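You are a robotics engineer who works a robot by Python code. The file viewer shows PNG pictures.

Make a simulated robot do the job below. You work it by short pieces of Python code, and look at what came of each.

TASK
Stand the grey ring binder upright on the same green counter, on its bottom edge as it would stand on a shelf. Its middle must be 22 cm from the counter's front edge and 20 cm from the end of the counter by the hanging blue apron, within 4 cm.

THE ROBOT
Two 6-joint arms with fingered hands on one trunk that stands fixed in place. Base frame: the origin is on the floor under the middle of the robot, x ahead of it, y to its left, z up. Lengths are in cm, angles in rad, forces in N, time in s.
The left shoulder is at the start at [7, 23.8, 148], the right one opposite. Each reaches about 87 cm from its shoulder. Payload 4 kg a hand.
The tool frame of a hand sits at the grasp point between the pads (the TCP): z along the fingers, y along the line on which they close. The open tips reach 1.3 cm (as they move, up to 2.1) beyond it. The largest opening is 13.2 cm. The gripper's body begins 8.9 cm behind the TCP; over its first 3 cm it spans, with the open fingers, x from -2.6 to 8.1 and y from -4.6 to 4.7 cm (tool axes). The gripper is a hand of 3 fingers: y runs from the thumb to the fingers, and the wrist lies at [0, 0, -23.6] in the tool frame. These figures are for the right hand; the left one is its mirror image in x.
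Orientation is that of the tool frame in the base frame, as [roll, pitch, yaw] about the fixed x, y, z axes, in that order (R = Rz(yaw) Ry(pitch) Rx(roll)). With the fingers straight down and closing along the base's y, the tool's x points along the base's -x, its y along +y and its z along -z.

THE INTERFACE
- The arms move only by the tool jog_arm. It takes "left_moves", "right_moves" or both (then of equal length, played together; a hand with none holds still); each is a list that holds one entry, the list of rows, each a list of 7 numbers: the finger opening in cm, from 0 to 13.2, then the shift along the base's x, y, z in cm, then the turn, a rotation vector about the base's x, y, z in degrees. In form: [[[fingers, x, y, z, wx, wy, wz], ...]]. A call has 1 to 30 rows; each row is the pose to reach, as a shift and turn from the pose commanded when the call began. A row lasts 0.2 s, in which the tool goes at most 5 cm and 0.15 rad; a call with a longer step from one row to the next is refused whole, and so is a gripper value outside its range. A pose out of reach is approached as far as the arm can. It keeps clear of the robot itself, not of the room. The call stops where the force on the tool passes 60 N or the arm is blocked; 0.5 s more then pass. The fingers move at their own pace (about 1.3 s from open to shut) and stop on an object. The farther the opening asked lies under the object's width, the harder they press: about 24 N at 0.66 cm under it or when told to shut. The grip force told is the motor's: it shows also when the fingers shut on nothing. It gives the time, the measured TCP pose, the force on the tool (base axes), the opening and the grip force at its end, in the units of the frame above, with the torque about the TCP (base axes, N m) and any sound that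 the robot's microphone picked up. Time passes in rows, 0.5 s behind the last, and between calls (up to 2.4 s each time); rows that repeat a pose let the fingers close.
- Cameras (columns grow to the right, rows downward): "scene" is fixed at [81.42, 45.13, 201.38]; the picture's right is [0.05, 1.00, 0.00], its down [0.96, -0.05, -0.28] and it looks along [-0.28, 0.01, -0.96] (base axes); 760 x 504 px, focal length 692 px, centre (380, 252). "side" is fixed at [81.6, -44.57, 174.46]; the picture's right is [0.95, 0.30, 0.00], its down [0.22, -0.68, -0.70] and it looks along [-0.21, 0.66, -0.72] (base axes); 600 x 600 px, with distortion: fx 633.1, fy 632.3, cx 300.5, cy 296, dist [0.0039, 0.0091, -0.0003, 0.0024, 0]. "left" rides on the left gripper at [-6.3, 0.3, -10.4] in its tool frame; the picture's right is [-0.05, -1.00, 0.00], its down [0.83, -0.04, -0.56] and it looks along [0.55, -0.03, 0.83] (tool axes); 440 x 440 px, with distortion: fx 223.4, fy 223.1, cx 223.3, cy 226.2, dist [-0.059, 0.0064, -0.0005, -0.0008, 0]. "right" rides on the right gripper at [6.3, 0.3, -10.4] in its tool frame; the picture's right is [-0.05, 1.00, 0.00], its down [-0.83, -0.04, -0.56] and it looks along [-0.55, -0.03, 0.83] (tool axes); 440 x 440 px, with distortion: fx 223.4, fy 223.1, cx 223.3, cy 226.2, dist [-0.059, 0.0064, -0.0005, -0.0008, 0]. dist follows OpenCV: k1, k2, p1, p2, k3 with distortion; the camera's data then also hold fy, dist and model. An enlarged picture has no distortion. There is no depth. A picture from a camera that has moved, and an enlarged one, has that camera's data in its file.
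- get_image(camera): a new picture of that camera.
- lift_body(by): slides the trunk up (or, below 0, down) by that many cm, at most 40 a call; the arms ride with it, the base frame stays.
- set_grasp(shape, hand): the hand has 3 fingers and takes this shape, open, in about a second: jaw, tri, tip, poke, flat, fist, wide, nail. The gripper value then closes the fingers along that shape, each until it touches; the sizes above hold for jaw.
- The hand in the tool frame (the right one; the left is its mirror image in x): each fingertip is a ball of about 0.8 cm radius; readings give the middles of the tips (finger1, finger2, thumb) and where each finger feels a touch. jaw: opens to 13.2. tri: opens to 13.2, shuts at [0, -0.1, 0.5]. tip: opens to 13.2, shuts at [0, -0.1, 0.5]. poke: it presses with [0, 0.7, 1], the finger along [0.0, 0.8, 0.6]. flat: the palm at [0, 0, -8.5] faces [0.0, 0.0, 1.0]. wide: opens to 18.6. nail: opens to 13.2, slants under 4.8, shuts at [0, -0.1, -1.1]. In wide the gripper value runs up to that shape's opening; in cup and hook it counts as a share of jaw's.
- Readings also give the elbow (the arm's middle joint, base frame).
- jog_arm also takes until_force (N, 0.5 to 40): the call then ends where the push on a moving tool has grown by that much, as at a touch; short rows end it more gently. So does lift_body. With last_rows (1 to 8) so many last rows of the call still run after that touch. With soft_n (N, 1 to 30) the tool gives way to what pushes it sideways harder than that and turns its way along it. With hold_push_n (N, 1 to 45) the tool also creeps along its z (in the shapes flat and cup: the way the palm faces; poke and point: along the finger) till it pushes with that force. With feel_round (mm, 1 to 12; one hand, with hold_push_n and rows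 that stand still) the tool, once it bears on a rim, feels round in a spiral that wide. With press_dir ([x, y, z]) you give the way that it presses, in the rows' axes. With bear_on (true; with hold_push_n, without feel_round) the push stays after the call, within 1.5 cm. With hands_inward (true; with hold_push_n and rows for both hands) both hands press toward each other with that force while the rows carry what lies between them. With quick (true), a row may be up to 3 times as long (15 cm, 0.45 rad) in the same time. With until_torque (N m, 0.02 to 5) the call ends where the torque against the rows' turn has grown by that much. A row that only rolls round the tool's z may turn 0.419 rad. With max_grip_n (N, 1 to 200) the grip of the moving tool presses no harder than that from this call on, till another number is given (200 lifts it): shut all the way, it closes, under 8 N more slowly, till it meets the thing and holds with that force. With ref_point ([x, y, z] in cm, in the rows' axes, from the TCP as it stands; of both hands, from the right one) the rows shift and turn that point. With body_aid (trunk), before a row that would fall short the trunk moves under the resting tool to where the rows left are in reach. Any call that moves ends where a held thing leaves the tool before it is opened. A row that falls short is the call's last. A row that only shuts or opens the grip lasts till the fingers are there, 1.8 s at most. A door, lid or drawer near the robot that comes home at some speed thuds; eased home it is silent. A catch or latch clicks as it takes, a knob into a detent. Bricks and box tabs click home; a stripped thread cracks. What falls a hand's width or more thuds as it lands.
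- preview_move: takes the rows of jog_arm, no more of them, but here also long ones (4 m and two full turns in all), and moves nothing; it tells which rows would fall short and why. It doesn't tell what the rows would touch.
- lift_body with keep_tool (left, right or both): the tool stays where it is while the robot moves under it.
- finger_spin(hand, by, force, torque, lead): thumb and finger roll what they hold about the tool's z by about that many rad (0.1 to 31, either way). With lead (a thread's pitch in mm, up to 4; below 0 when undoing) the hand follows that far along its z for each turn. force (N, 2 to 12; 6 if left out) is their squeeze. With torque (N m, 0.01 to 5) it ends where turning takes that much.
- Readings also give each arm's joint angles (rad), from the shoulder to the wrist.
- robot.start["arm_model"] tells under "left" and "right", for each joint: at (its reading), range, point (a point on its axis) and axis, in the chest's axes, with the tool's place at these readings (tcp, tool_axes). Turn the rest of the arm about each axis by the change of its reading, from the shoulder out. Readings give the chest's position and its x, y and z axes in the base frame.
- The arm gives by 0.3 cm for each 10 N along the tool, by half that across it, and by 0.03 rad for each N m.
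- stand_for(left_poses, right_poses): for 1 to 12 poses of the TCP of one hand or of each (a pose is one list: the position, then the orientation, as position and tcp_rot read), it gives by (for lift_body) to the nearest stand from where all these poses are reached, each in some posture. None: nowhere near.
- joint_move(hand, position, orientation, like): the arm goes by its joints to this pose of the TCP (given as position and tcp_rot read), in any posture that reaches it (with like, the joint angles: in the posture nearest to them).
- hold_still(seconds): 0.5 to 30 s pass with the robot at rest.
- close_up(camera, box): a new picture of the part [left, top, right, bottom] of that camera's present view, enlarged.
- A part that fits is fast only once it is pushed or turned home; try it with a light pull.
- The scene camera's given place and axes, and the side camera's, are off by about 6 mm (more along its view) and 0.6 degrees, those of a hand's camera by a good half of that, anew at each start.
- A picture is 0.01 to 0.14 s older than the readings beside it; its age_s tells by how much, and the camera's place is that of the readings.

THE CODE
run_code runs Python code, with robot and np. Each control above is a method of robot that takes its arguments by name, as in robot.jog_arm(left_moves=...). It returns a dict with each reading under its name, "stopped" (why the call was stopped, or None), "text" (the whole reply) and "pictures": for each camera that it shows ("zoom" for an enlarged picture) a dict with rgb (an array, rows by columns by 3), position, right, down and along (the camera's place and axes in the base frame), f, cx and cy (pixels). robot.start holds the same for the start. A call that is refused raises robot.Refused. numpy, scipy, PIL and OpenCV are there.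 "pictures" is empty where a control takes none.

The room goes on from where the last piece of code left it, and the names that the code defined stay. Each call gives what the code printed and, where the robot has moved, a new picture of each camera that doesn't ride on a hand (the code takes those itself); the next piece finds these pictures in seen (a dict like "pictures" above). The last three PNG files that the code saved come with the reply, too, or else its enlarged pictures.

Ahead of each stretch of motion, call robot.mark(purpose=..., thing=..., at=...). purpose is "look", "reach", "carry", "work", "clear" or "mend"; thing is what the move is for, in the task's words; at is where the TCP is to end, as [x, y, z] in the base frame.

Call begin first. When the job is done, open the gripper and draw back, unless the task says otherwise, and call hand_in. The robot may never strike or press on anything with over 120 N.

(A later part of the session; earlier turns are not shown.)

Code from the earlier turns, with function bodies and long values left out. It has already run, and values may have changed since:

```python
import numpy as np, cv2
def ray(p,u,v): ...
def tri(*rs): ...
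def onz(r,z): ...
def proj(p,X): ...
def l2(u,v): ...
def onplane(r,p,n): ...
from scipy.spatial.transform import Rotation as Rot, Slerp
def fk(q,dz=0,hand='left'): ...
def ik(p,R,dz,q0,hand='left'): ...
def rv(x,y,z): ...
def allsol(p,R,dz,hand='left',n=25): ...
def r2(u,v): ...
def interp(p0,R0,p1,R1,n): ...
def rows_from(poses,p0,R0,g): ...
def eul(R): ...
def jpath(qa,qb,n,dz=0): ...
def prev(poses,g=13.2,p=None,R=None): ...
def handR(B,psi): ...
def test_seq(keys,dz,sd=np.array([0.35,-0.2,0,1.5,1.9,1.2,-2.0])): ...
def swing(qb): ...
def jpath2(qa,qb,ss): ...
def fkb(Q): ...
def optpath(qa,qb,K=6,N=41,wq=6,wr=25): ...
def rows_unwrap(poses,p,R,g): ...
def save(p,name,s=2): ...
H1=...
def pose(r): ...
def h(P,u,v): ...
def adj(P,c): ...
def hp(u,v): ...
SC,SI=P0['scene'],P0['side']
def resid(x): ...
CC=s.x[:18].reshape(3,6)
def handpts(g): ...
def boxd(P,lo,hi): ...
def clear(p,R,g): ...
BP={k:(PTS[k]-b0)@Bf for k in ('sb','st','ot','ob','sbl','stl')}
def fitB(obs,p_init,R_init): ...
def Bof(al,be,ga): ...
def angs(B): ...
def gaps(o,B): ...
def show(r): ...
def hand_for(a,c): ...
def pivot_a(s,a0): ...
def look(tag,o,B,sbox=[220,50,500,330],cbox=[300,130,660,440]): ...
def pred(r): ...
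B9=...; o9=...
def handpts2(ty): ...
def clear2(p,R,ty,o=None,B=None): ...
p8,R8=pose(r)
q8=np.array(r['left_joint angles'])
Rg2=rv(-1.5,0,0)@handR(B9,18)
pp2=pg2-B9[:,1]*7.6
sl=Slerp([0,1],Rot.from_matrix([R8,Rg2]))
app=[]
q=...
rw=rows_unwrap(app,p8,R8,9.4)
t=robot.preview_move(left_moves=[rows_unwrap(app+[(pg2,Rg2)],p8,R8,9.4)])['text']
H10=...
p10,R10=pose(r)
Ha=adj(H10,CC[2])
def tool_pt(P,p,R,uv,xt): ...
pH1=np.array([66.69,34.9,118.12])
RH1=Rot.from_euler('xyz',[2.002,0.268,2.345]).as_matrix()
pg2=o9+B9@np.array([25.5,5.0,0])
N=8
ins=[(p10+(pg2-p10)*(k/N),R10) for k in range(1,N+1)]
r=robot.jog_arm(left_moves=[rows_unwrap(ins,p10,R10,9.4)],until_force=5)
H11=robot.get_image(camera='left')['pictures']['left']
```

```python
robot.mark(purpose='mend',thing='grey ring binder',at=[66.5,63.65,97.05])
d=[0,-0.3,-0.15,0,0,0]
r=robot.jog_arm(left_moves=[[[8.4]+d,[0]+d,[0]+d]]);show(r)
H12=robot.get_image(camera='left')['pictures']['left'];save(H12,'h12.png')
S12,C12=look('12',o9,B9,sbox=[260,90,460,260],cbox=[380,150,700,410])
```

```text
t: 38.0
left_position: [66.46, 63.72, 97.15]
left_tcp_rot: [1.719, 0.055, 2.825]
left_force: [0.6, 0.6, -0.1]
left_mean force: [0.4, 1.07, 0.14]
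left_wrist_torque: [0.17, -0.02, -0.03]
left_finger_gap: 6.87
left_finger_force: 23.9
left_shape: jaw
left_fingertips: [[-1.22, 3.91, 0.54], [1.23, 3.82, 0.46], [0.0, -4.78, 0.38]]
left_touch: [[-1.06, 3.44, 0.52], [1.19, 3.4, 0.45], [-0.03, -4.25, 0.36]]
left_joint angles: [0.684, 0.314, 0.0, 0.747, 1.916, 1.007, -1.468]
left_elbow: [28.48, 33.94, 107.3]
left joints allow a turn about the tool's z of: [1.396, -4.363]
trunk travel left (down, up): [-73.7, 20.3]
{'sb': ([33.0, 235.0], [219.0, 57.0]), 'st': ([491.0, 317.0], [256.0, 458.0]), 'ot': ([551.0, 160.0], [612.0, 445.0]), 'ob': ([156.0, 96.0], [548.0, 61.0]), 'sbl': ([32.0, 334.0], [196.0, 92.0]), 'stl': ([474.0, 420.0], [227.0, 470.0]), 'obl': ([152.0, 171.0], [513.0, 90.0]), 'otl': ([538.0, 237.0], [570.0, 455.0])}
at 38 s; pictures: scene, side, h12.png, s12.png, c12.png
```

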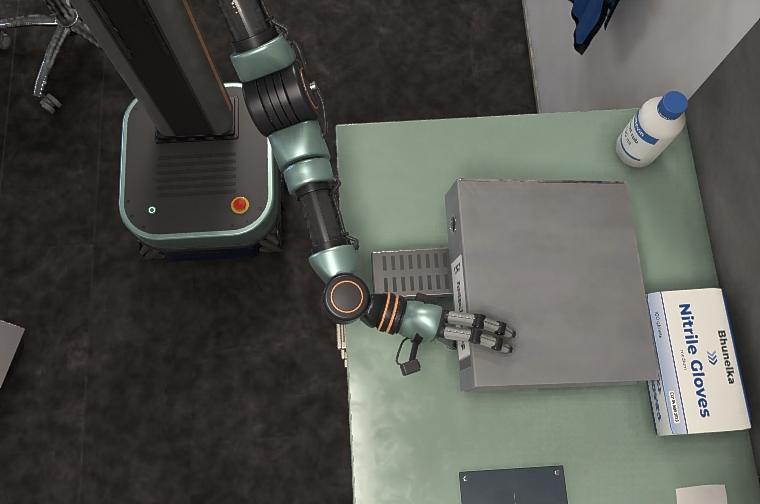

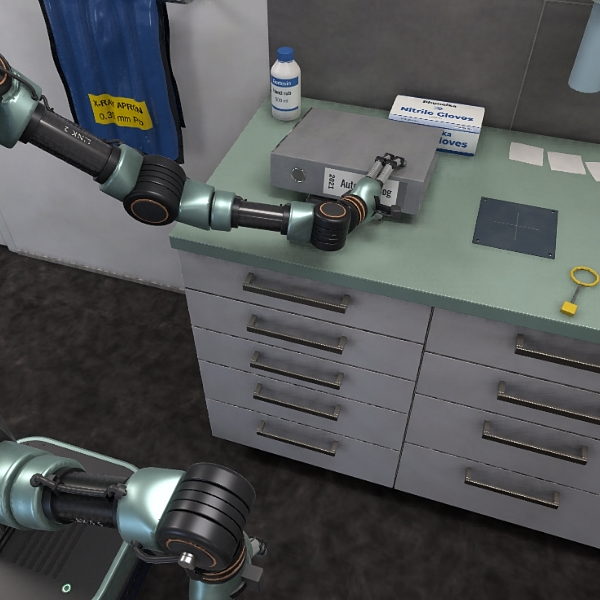

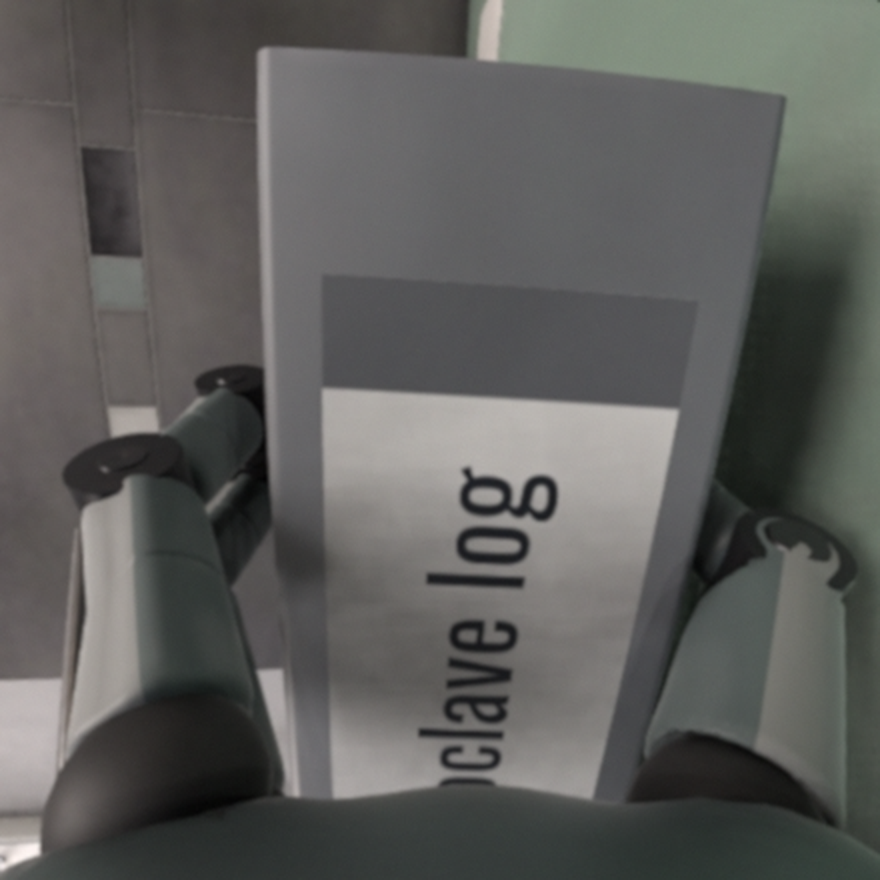

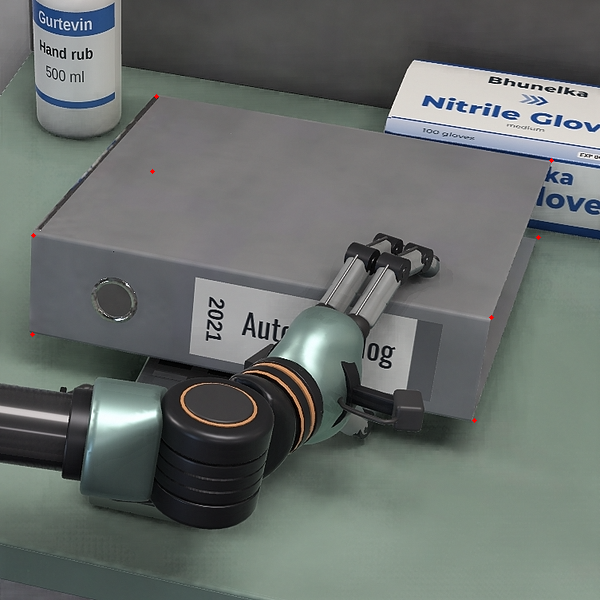

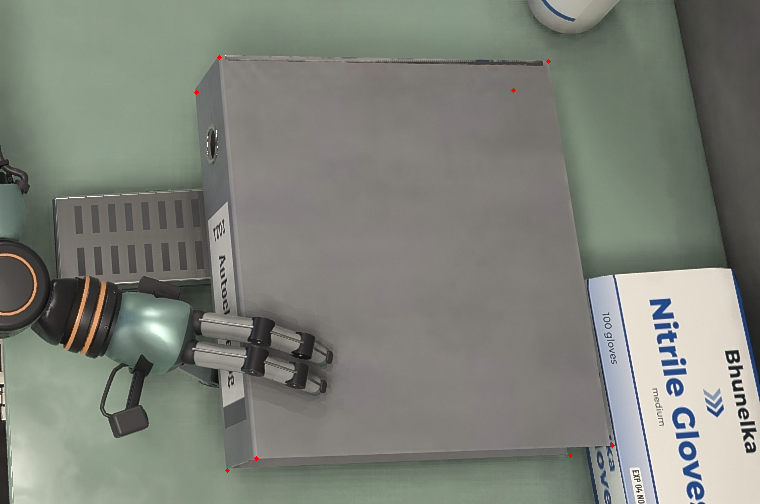

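```python
p12,R12=pose(r)
o12,B12=fitB([('sb',0,C12,(220,55)),('ob',0,C12,(547,61)),('st',0,C12,(255,457)),('ot',0,C12,(611,445)),('stl',0,C12,(227,468)),('sbl',0,C12,(195,91)),
 ('st',1,S12,(490,315)),('stl',1,S12,(474,418)),('ot',1,S12,(550,160)),('ob',1,S12,(156,96)),('sb',1,S12,(33,234)),('sbl',1,S12,(32,333))],o9,B9)
tB=(p12-o12)@B12;RB=B12.T@R12;a12=angs(B12);c12=o12+B12@BP['obl']
print(a12.round(1),c12.round(1),tB.round(2),[((p12+R12@np.array(t)-o12)@B12).round(2) for t in r['left_touch']])
from scipy.interpolate import PchipInterpolator
#            s   alpha beta gamma   corner x, y, z
KF=np.array([[0,*a12,*c12],
 [0.12, 5,10.5,-0.5, 42.1,85.3,89.85],
 [0.30,21,12,  -1,   43.3,83.6,89.75],
 [0.52,45,12,  -2,   45.2,80.8,89.7],
 [0.76,71,9.5, -2,   47.0,77.6,89.7],
 [0.90,85,5,   -1,   47.3,77.0,89.75],
 [1.0, 90,0,    0,   47.3,77.0,89.8]])
kf=PchipInterpolator(KF[:,0],KF[:,1:])
q=np.array(r['left_joint angles']);allp=[]
for s in np.linspace(0,1,21)[1:]:
    k=kf(s);p,R,o,B=hand_for(k[:3],k[3:]);allp.append((p,R))
    q,e=ik(p,R,-19,q);pts=fk(q,-19)[2]
    print(k[:3].round(),p.round(1),gaps(o,B),'far y',max((o+B@BP[n])[1] for n in ('ot','ob')).round(1),q.round(2),round(e,2),pts[3].round(),pts[5].round())
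print(robot.preview_move(left_moves=[rows_unwrap(allp+[(p+[0,-11,0],R)],p12,R12,0)])['text'])
```

```text
rms 0.04
[ 0.6  8.1 -0.5] [41.2 86.9 90. ] [25.5   4.71  0.35] [array([26.68,  4.93,  3.79]), array([24.52,  5.55,  3.74]), array([25.63,  4.97, -3.9 ])]
[ 2.  9. -1.] [66.8 63.3 98.1] (0.4, -0.1) far y 87.3 [ 0.71  0.31  0.    0.74  1.93  1.01 -1.48] 0.0 [ 29.  34. 108.] [ 59.  41. 102.]
[ 4. 10. -1.] [67.  62.9 99.3] (0.9, -0.1) far y 87.0 [ 0.7   0.31  0.    0.8   1.97  1.03 -1.49] 0.0 [ 29.  34. 108.] [ 60.  41. 103.]
[ 7. 11. -1.] [ 67.   62.7 100.8] (1.3, -0.2) far y 86.8 [ 0.69  0.31  0.    0.85  1.99  1.05 -1.49] 0.0 [ 29.  34. 107.] [ 60.  41. 105.]
[11. 11. -1.] [ 66.7  62.7 102.7] (1.8, -0.2) far y 86.8 [ 0.67  0.32  0.    0.93  2.02  1.08 -1.48] 0.0 [ 28.  34. 107.] [ 59.  41. 106.]
[16. 12. -1.] [ 66.2  62.7 104.8] (2.3, -0.2) far y 86.9 [ 0.65  0.33  0.    1.02  2.04  1.11 -1.45] 0.0 [ 28.  34. 107.] [ 59.  40. 108.]
[21. 12. -1.] [ 65.5  62.6 106.9] (2.6, -0.3) far y 86.9 [ 0.63  0.34  0.    1.11  2.06  1.14 -1.41] 0.0 [ 27.  35. 106.] [ 58.  40. 109.]
[26. 12. -1.] [ 64.6  62.4 108.8] (2.8, -0.3) far y 86.7 [ 0.6   0.35  0.    1.19  2.06  1.17 -1.37] 0.0 [ 27.  35. 106.] [ 57.  40. 111.]
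[32. 12. -2.] [ 63.5  62.1 110.7] (3.0, -0.3) far y 86.5 [ 0.57  0.36  0.    1.28  2.07  1.2  -1.32] 0.0 [ 26.  35. 105.] [ 56.  40. 112.]
[37. 12. -2.] [ 62.1  61.8 112.5] (3.0, -0.3) far y 86.3 [ 0.54  0.38  0.    1.36  2.07  1.24 -1.27] 0.0 [ 25.  36. 105.] [ 55.  39. 113.]
[43. 12. -2.] [ 60.7  61.5 114.1] (3.0, -0.3) far y 86.0 [ 0.52  0.39  0.    1.44  2.07  1.27 -1.21] 0.0 [ 24.  36. 105.] [ 54.  39. 114.]
[48. 12. -2.] [ 59.1  61.1 115.6] (2.9, -0.3) far y 85.8 [ 0.49  0.4   0.    1.51  2.07  1.31 -1.15] 0.0 [ 23.  36. 104.] [ 53.  38. 115.]
[54. 12. -2.] [ 57.4  60.6 116.7] (2.6, -0.3) far y 85.2 [ 0.46  0.41  0.    1.58  2.05  1.35 -1.09] 0.0 [ 23.  37. 104.] [ 52.  38. 116.]
[59. 11. -2.] [ 55.6  59.8 117.6] (2.2, -0.3) far y 84.5 [ 0.42  0.41  0.    1.65  2.02  1.39 -1.02] 0.0 [ 22.  37. 103.] [ 51.  37. 116.]
[65. 10. -2.] [ 53.7  59.1 118.2] (2.0, -0.3) far y 83.8 [ 0.38  0.41  0.    1.72  1.98  1.43 -0.94] 0.0 [ 21.  37. 103.] [ 49.  36. 116.]
[70. 10. -2.] [ 51.7  58.4 118.5] (1.8, -0.3) far y 83.1 [ 0.33  0.41  0.    1.78  1.95  1.46 -0.86] 0.0 [ 19.  37. 102.] [ 48.  35. 116.]
[75.  9. -2.] [ 49.5  57.7 118.5] (1.7, -0.3) far y 82.3 [ 0.28  0.41  0.    1.84  1.9   1.49 -0.78] 0.0 [ 18.  37. 102.] [ 47.  34. 115.]
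[81.  7. -1.] [ 47.3  56.7 118.1] (1.5, -0.3) far y 81.2 [ 0.22  0.39  0.    1.88  1.83  1.52 -0.67] 0.0 [ 16.  36. 101.] [ 45.  34. 114.]
[85.  5. -1.] [ 45.6  55.7 117.4] (1.5, -0.3) far y 80.1 [ 0.17  0.37  0.    1.9   1.75  1.53 -0.58] 0.0 [ 15.  35. 100.] [ 44.  33. 112.]
[88.  3. -1.] [ 44.4  54.6 116.5] (1.3, -0.2) far y 78.8 [ 0.13  0.33  0.    1.9   1.66  1.53 -0.49] 0.0 [14. 34. 99.] [ 44.  32. 110.]
[90. -0. -0.] [ 43.7  53.3 115.3] (1.1, -0.2) far y 77.2 [ 0.1   0.27  0.    1.87  1.55  1.52 -0.4 ] 0.0 [13. 33. 99.] [ 43.  31. 108.]
every row is in reach
left fingertips at the last pose, as now bent (base frame): [[39.8, 42.5, 116.6], [39.8, 43.2, 114.3], [48.5, 42.6, 115.4]]
at 38 s; pictures: scene, side
```

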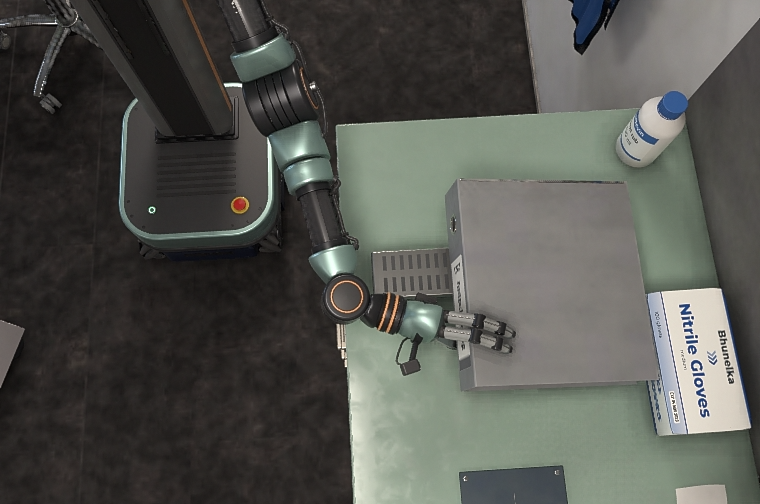

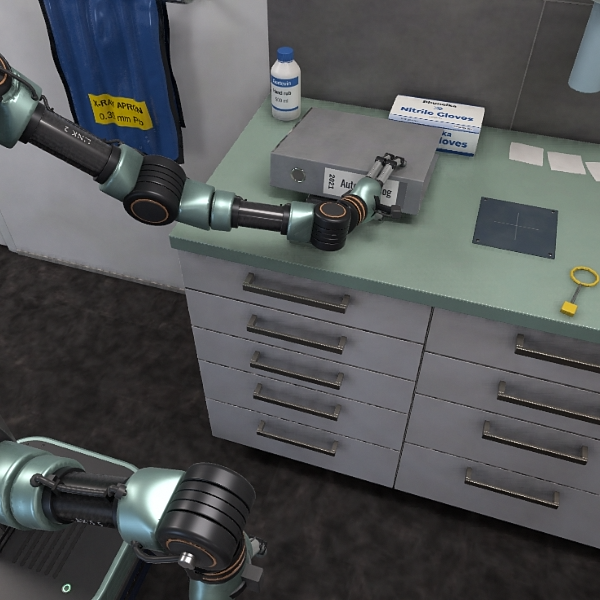

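```python
KF=np.array([[0,*a12,*c12],
 [0.10, 2.5,10,-0.5, 42.0,85.0,89.85],
 [0.30,21,11.5,  -1, 43.4,83.0,89.7],
 [0.52,45,12,  -2,   45.2,80.5,89.65],
 [0.76,71,9.5, -2,   47.0,77.6,89.7],
 [0.90,85,5,   -1,   47.3,77.0,89.75],
 [1.0, 90,0,    0,   47.3,77.0,89.8]])
kf=PchipInterpolator(KF[:,0],KF[:,1:])
N=16;part=[]
for k in range(1,N+1):
    t=k/N;s=0.52*(0.45*t+0.55*(1-np.cos(np.pi*t))/2);kk=kf(s);p,R,o,B=hand_for(kk[:3],kk[3:]);part.append((p,R))
robot.mark(purpose='carry',thing='grey ring binder',at=[43.7,53.3,115.4])
r=robot.jog_arm(left_moves=[rows_unwrap(part,p12,R12,0)]);show(r)
H13=robot.get_image(camera='left')['pictures']['left'];save(H13,'h13.png')
S13,C13=look('13',*pred(r),sbox=[220,0,490,270],cbox=[340,110,740,400])
```

```text
t: 41.6
left_position: [59.88, 61.28, 114.77]
left_tcp_rot: [1.573, 0.808, 2.877]
left_force: [-0.2, 0.1, -6.1]
left_wrist_torque: [0.07, -0.01, 0.02]
left_finger_gap: 6.84
left_finger_force: 23.9
left_shape: jaw
left_fingertips: [[-1.21, 3.77, 0.45], [1.22, 3.81, 0.48], [-0.11, -4.85, 0.39]]
left_touch: [[-1.12, 3.26, 0.45], [1.2, 3.29, 0.55], [0.03, -4.35, 0.41]]
left_joint angles: [0.489, 0.401, 0.0, 1.508, 2.086, 1.304, -1.206]
left_elbow: [23.5, 36.33, 104.29]
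left joints allow a turn about the tool's z of: [1.745, -4.189]
trunk travel left (down, up): [-73.7, 20.3]
{'sb': ([73.0, 373.0], [171.0, 106.0]), 'st': ([348.0, 161.0], [274.0, 288.0]), 'ot': ([425.0, 96.0], [644.0, 308.0]), 'ob': ([182.0, 284.0], [458.0, 131.0]), 'sbl': ([125.0, 440.0], [156.0, 182.0]), 'stl': ([404.0, 242.0], [250.0, 382.0]), 'obl': ([218.0, 332.0], [439.0, 191.0]), 'otl': ([463.0, 152.0], [613.0, 380.0])}
at 42 s; pictures: scene, side, h13.png, s13.png, c13.png
```

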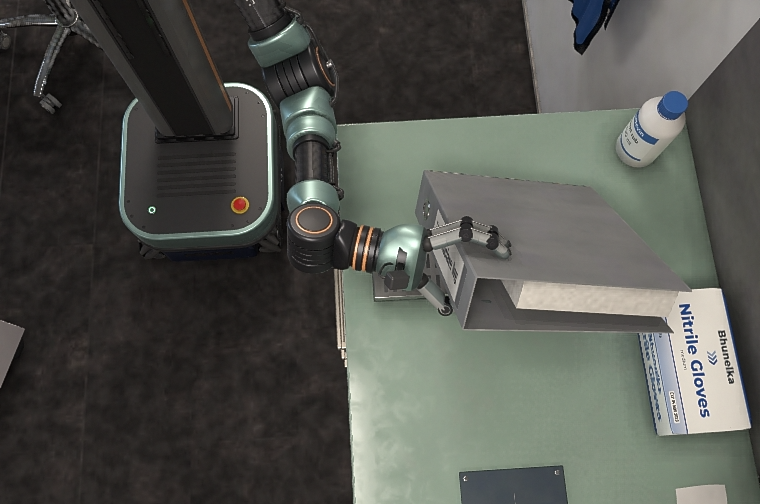

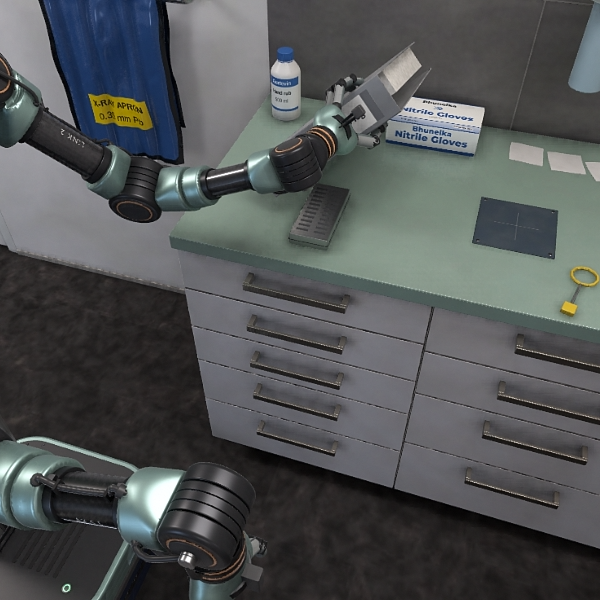

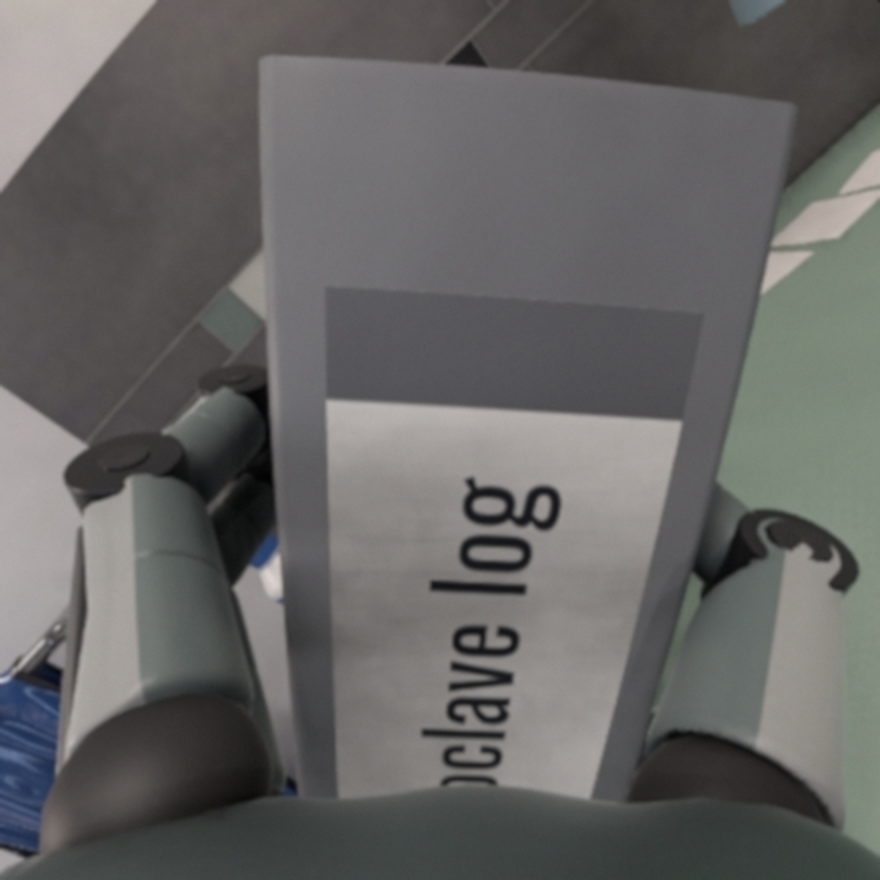

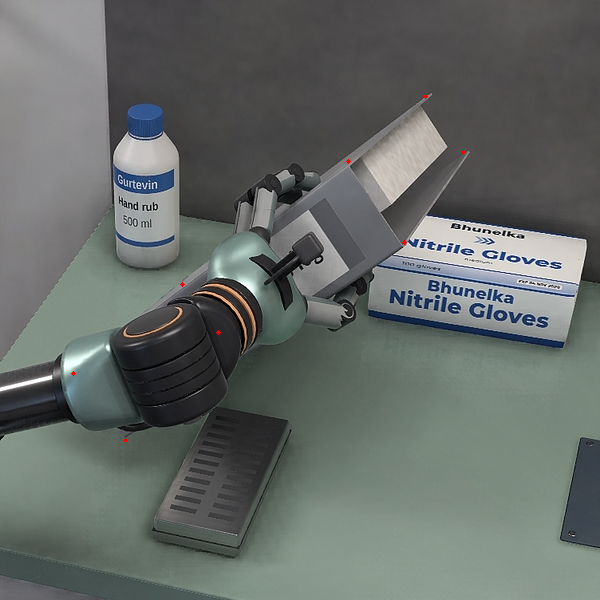

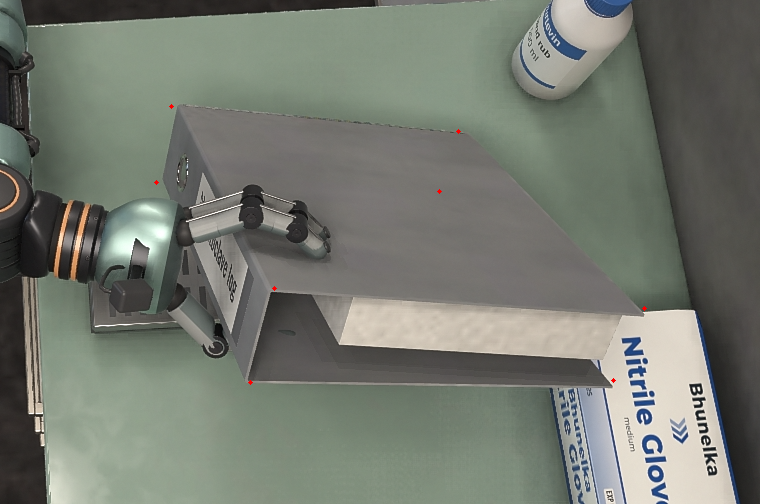

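```python
p13,R13=pose(r)
o13,B13=fitB([('sb',0,C13,(179,104)),('ob',0,C13,(465,132)),('st',0,C13,(272,291)),('ot',0,C13,(645,316)),('stl',0,C13,(248,383)),('otl',0,C13,(613,388)),('sbl',0,C13,(163,180)),
 ('st',1,S13,(349,162)),('stl',1,S13,(404,242)),('ot',1,S13,(431,93)),('otl',1,S13,(469,150))],*pred(r))
tB=(p13-o13)@B13;RB=B13.T@R13;a13=angs(B13);c13=o13+B13@BP['obl']
print(a13.round(1),c13.round(1),tB.round(2),[((p13+R13@np.array(t)-o13)@B13).round(2) for t in r['left_touch']])
S13a=adj(S13,CC[1]);print('box',onz(ray(S13a,152,541),90),onz(ray(S13a,235,559),90),onz(ray(S13a,215,407),92.85),onz(ray(S13a,290,419),92.85),onz(ray(S13a,155,517),92.85))
KF=np.array([[0,*a13,*c13],
 [0.5,71,9.5, -2,   46.9,77.8,89.8],
 [0.8,85,5.5, -1,   47.3,77.1,89.85],
 [1.0, 90,2.2, 0,   47.3,77.1,89.9]])
kf=PchipInterpolator(KF[:,0],KF[:,1:])
N=15;part=[]
for k in range(1,N+1):
    t=k/N;s=(0.45*t+0.55*(1-np.cos(np.pi*t))/2);kk=kf(s);p,R,o,B=hand_for(kk[:3],kk[3:]);part.append((p,R));print(gaps(o,B),end='')
assert abs(c13[2]-90)<0.6 and tB[1]>4
robot.mark(purpose='carry',thing='grey ring binder',at=[43.7,53.3,115.4])
r=robot.jog_arm(left_moves=[rows_unwrap(part,p13,R13,0)]);show(r)
H14=robot.get_image(camera='left')['pictures']['left'];save(H14,'h14.png')
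S14,C14=look('14',*pred(r),sbox=[170,0,440,270],cbox=[330,60,690,330])
```

```text
rms 0.06
[44.4 11.5 -3.1] [45.3 81.2 90.2] [25.33  4.73  0.39] [array([26.5 ,  4.88,  3.65]), array([24.3 ,  5.65,  3.65]), array([25.46,  5.08, -3.97])]
box [49.24 45.92 90.  ] [57.1  45.89 90.  ] [49.84 63.42 92.85] [57.3  63.77 92.85] [49.54 46.01 92.85]
(3.2, 0.1)(3.0, 0.1)(2.9, -0.0)(2.6, -0.1)(2.4, -0.1)(2.2, -0.2)(2.0, -0.2)(1.8, -0.2)(1.6, -0.2)(1.5, -0.2)(1.5, -0.2)(1.4, -0.1)(1.3, -0.1)(1.2, -0.1)(1.1, -0.1)
t: 44.9
left_position: [43.89, 54.14, 116.02]
left_tcp_rot: [-0.029, 1.321, 1.529]
left_force: [1.3, 0.5, -7.7]
left_wrist_torque: [-0.03, -0.06, -0.17]
left_finger_gap: 6.82
left_finger_force: 23.6
left_shape: jaw
left_fingertips: [[-1.21, 3.77, 0.45], [1.22, 3.81, 0.48], [0.0, -4.8, 0.41]]
left_touch: [[-1.22, 3.21, 0.46], [1.18, 3.28, 0.46], [0.01, -4.28, 0.36]]
left_joint angles: [0.122, 0.311, 0.0, 1.923, 1.644, 1.553, -0.456]
left_elbow: [13.87, 33.27, 99.2]
left joints allow a turn about the tool's z of: [2.443, -3.316]
trunk travel left (down, up): [-73.7, 20.3]
{'sb': ([181.0, 497.0], [143.0, 265.0]), 'st': ([165.0, 168.0], [166.0, 101.0]), 'ot': ([288.0, 39.0], [584.0, 97.0]), 'ob': ([283.0, 345.0], [453.0, 260.0]), 'sbl': ([258.0, 514.0], [147.0, 346.0]), 'stl': ([257.0, 183.0], [171.0, 206.0]), 'obl': ([340.0, 356.0], [461.0, 326.0]), 'otl': ([354.0, 48.0], [596.0, 182.0])}
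at 45 s; pictures: scene, side, h14.png, s14.png, c14.png
```

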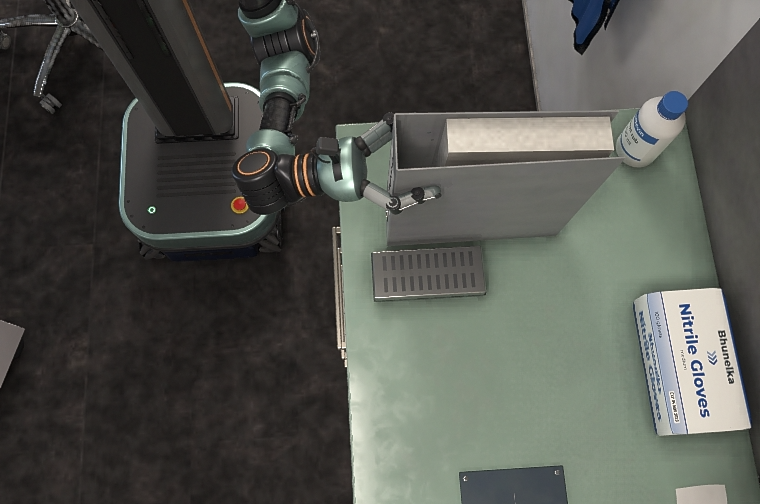

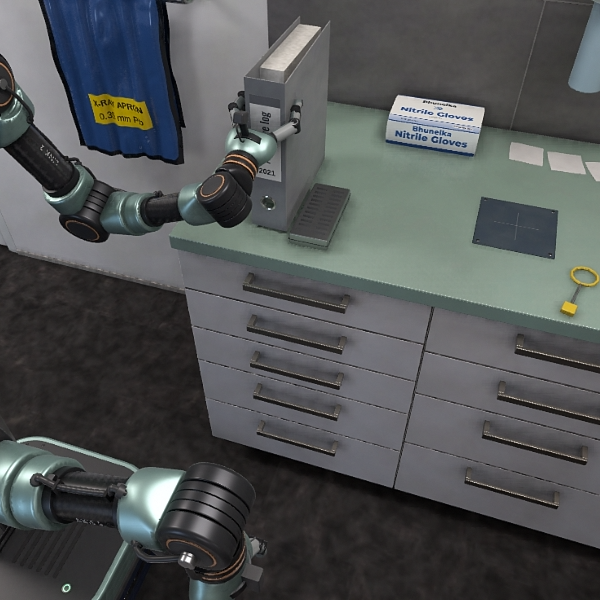

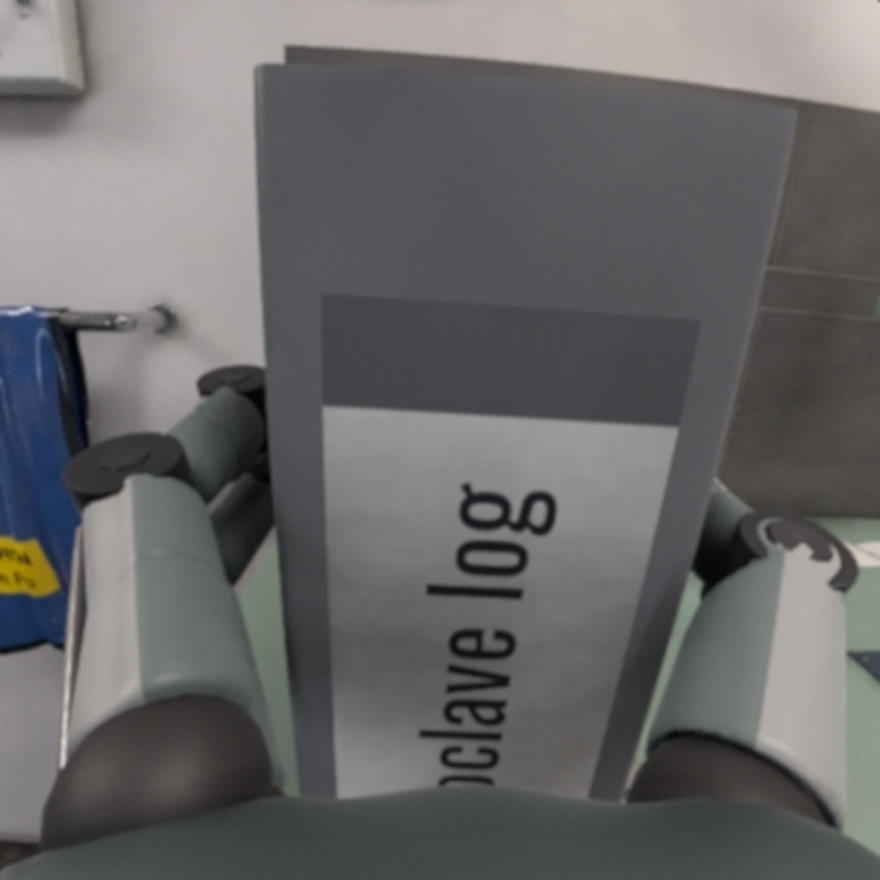

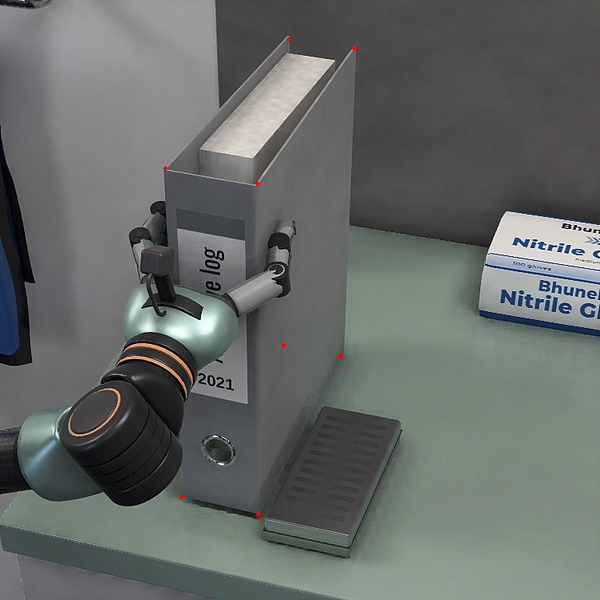

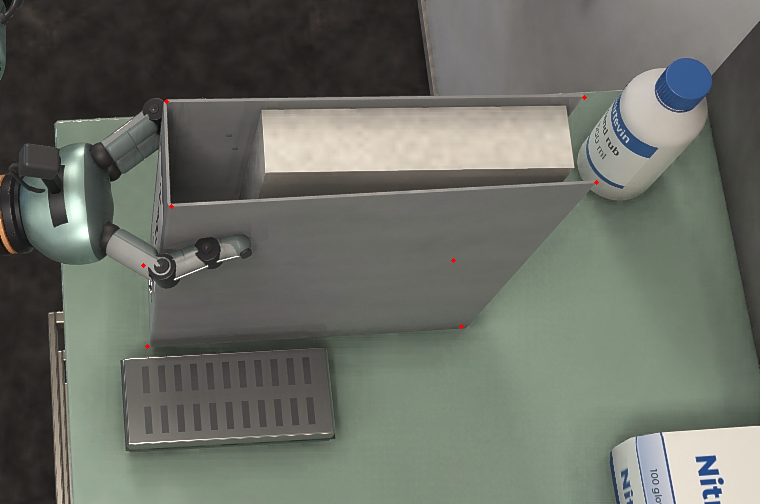

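```python
p14,R14=pose(r)
o14,B14=fitB([('st',0,C14,(165,100)),('ot',0,C14,(584,95)),('stl',0,C14,(169,206)),('otl',0,C14,(596,182)),('sbl',0,C14,(151,346)),('obl',0,C14,(466,327)),
 ('st',1,S14,(165,170)),('stl',1,S14,(257,184)),('ot',1,S14,(290,37)),('otl',1,S14,(356,46)),('sbl',1,S14,(258,513)),('obl',1,S14,(343,355)),('sb',1,S14,(182,497))],*pred(r))
tB=(p14-o14)@B14;RB=B14.T@R14;a14=angs(B14);c14=o14+B14@BP['obl']
print(a14.round(1),c14.round(1),tB.round(2),{k:(o14+B14@v).round(1) for k,v in BP.items()})
aE=np.array([90,0,a14[2]]);cE=np.array([c14[0],c14[1],89.85])
pE,RE,oE,BE=hand_for(aE,cE);mid=oE+BE@np.array([15.9,14.2,0]);print('middle',mid.round(1),pE.round(2),gaps(oE,BE))
assert abs(mid[0]-45)<2 and abs(mid[1]-63)<2 and gaps(oE,BE)[0]>0.6
part=[hand_for(a14+(aE-a14)*s,c14+(cE-c14)*s)[:2] for s in (0.2,0.45,0.7,0.88,1.0,1.0,1.0)]
robot.mark(purpose='carry',thing='grey ring binder',at=[float(a) for a in pE])
r=robot.jog_arm(left_moves=[rows_unwrap(part,p14,R14,0)],until_force=11);show(r)
S15,C15=look('15',oE,BE,sbox=[170,0,440,270],cbox=[330,60,690,330])
```

```text
rms 0.06
[89.9  1.7 -0.4] [47.6 77.  89.9] [25.38  4.72  0.37] {'sb': array([40.3, 48.7, 90.8]), 'st': array([ 40.4,  49.7, 122.5]), 'ot': array([ 41.4,  78.2, 121.7]), 'ob': array([41.2, 77.1, 89.9]), 'sbl': array([48. , 48.6, 90.8]), 'stl': array([ 48.1,  49.5, 122.6]), 'obl': array([47.6, 77. , 89.9]), 'otl': array([ 47.7,  78. , 121.7])}
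middle [ 44.3  62.9 105.8] [ 43.83  53.38 115.23] (1.0, -0.2)

t: 46.5
left_position: [43.69, 53.45, 115.35]
left_tcp_rot: [-0.041, 1.286, 1.517]
left_force: [1.4, 1.9, -0.4]
left_mean force: [1.27, 2.26, -1.12]
left_wrist_torque: [0.02, 0.03, -0.22]
left_finger_gap: 6.82
left_finger_force: 24.0
left_shape: jaw
left_fingertips: [[-1.21, 3.77, 0.45], [1.22, 3.81, 0.48], [0.03, -4.87, 0.38]]
left_touch: [[-1.19, 3.37, 0.53], [1.17, 3.32, 0.54], [0.07, -4.31, 0.39]]
left_joint angles: [0.106, 0.281, 0.0, 1.901, 1.583, 1.534, -0.414]
left_elbow: [13.29, 32.9, 98.9]
left joints allow a turn about the tool's z of: [2.618, -3.316]
trunk travel left (down, up): [-73.7, 20.3]
{'sb': ([183.0, 504.0], [146.0, 269.0]), 'st': ([159.0, 186.0], [151.0, 107.0]), 'ot': ([285.0, 42.0], [571.0, 98.0]), 'ob': ([285.0, 343.0], [457.0, 261.0]), 'sbl': ([259.0, 521.0], [150.0, 349.0]), 'stl': ([252.0, 202.0], [154.0, 211.0]), 'obl': ([343.0, 353.0], [465.0, 327.0]), 'otl': ([351.0, 51.0], [582.0, 183.0])}
at 47 s; pictures: scene, side, s15.png, c15.png
```

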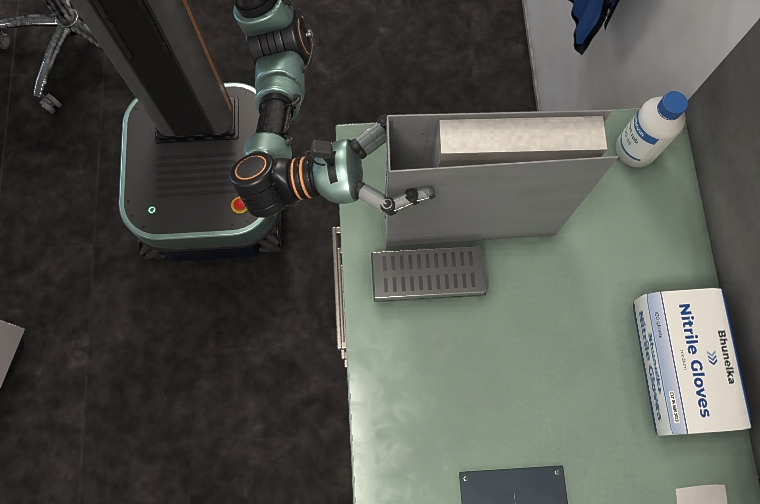

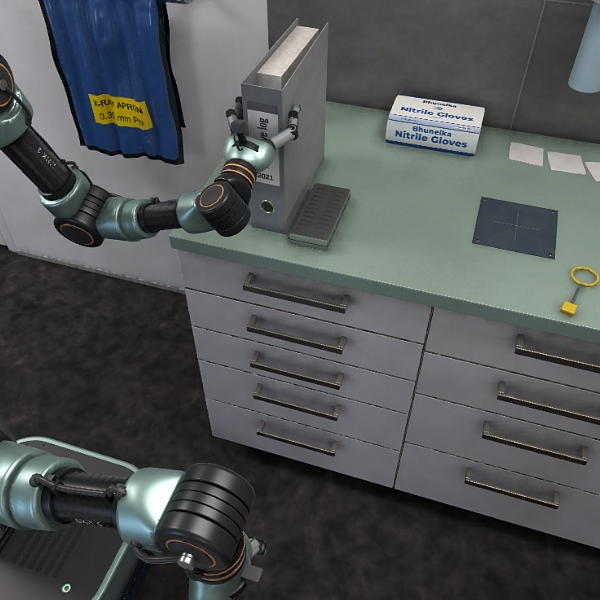

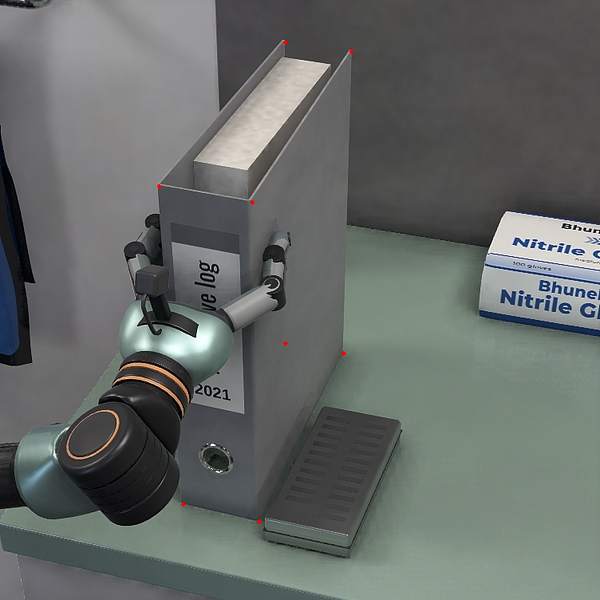

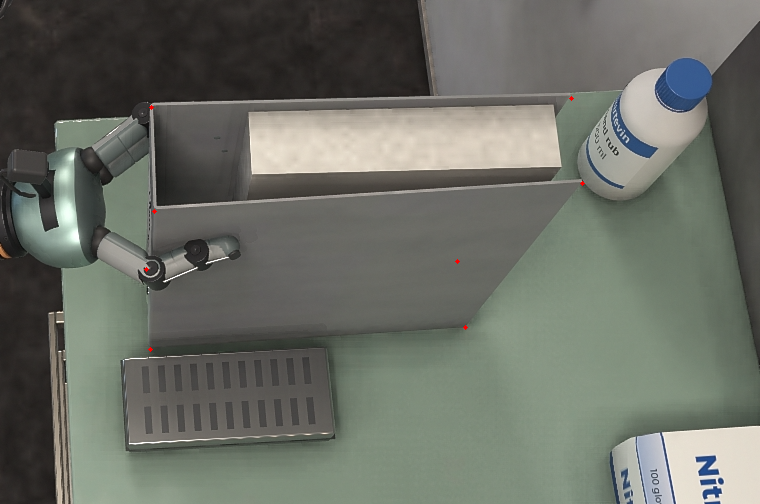

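```python
rw=[[9.4,0.25,-0.1,0,0,0,0],[9.4,0.35,-0.2,0,0,0,0],[9.4,0.35,-0.3,0,0,0,0],[9.4,0.35,-1.2,0,0,0,0],[9.4,0.35,-3,0,0,0,0],[9.6,0.35,-5.3,0,0,0,0],[11,0.35,-7.8,0,0,0,0],[13.2,0.35,-10,0,0,0,0],[13.2,0.35,-11.3,0,0,0,0],[13.2,0.35,-11.8,0,0,0,0]]
t=robot.preview_move(left_moves=[rw])['text'];print(t)
if t.startswith('every row'):
    robot.mark(purpose='clear',thing='grey ring binder',at=[44.05,41.65,115.35])
    r=robot.jog_arm(left_moves=[rw]);show(r)
    H16=robot.get_image(camera='left')['pictures']['left'];save(H16,'h16.png')
    S16,C16=look('16',oE,BE,sbox=[170,0,440,270],cbox=[330,60,690,330])
```

```text
left hand would fall short: row 10 (row 10: the arm would meet the robot's body; short by 0.7 cm and 0.0 rad; the last pose is in reach with the trunk moved by 10.0 cm; with body_aid the robot looks for a place from which the rows are in reach)
left fingertips at the last pose, as now bent (base frame): [[40.3, 41.8, 116.4], [40.3, 42.5, 114.1], [49.0, 41.9, 115.4]]
at 47 s; pictures: scene, side
```

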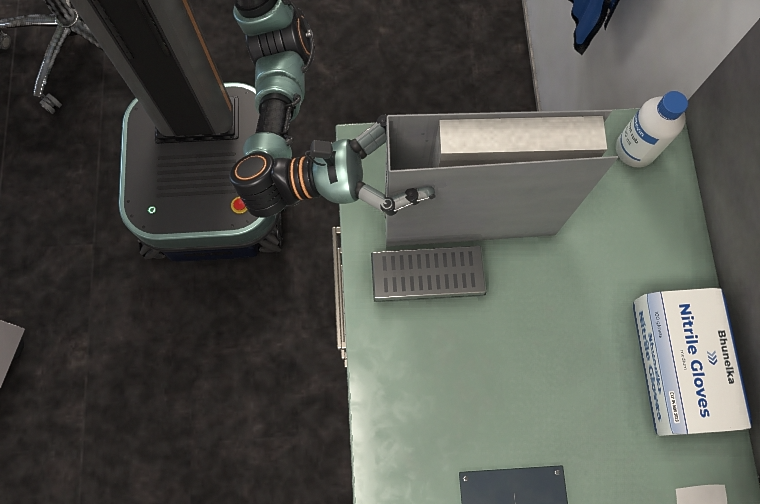

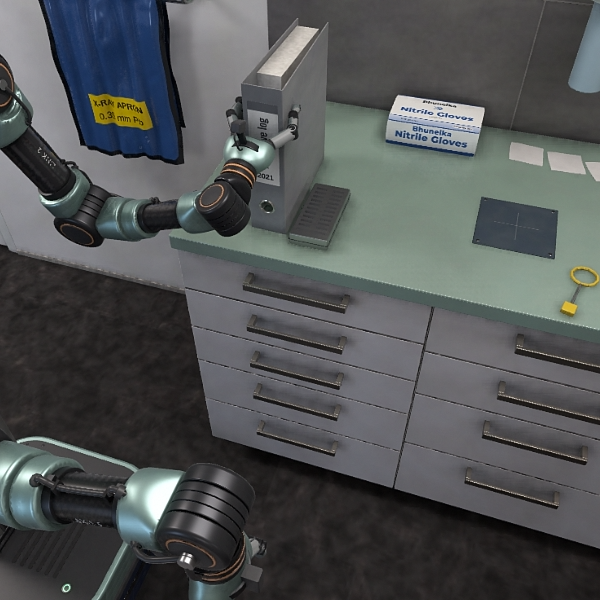

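```python
p15,R15=pose(r)
ret=[];gs=[]
for g,dx,dy,pit in [(9.4,.25,-.1,0),(9.4,.35,-.2,0),(9.4,.35,-.3,0),(9.4,.35,-1.2,0),(9.4,.35,-3,0),(9.6,.35,-5.2,1),(11,.35,-7.2,5),(13.2,.35,-8.6,12),(13.2,.35,-9.4,19),(13.2,.35,-9.7,24),(13.2,.35,-9.8,26)]:
    R=rv(pit,0,0)@R15;w=p15-23.6*R15[:,2]+[dx,dy,0];ret.append((w+23.6*R[:,2],R));gs.append(g)
rw=rows_unwrap(ret,p15,R15,gs);print(ret[-1][0].round(1))
t=robot.preview_move(left_moves=[rw])['text'];print(t)
if t.startswith('every row'):
    robot.mark(purpose='clear',thing='grey ring binder',at=[float(a) for a in ret[-1][0]])
    r=robot.jog_arm(left_moves=[rw]);show(r)
    H16=robot.get_image(camera='left')['pictures']['left'];save(H16,'h16.png')
    S16,C16=look('16',oE,BE,sbox=[170,0,440,270],cbox=[330,60,690,330])
```

```text
[ 44.   38.5 124.6]
every row is in reach
left fingertips at the last pose, as now bent (base frame): [[40.3, 38.0, 125.7], [40.3, 39.7, 123.9], [49.0, 38.6, 124.8]]

t: 49.2
left_position: [44.21, 38.28, 124.73]
left_tcp_rot: [-0.016, 0.839, 1.54]
left_force: [0.7, 0.5, 0.8]
left_wrist_torque: [0.0, 0.01, 0.02]
left_finger_gap: 13.17
left_finger_force: 0.0
left_shape: jaw
left_fingertips: [[-1.29, 7.33, 0.55], [1.22, 7.46, 0.51], [-0.04, -7.5, 0.46]]
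left_joint angles: [0.131, -0.122, 0.0, 1.892, 0.766, 1.243, -0.298]
left_elbow: [14.21, 19.65, 97.73]
left joints allow a turn about the tool's z of: [2.618, -3.316]
trunk travel left (down, up): [-73.7, 20.3]
{'sb': ([183.0, 504.0], [146.0, 269.0]), 'st': ([159.0, 186.0], [151.0, 107.0]), 'ot': ([285.0, 42.0], [571.0, 98.0]), 'ob': ([285.0, 343.0], [457.0, 261.0]), 'sbl': ([259.0, 521.0], [150.0, 349.0]), 'stl': ([252.0, 202.0], [154.0, 211.0]), 'obl': ([343.0, 353.0], [465.0, 327.0]), 'otl': ([351.0, 51.0], [582.0, 183.0])}
at 49 s; pictures: scene, side, h16.png, s16.png, c16.png
```

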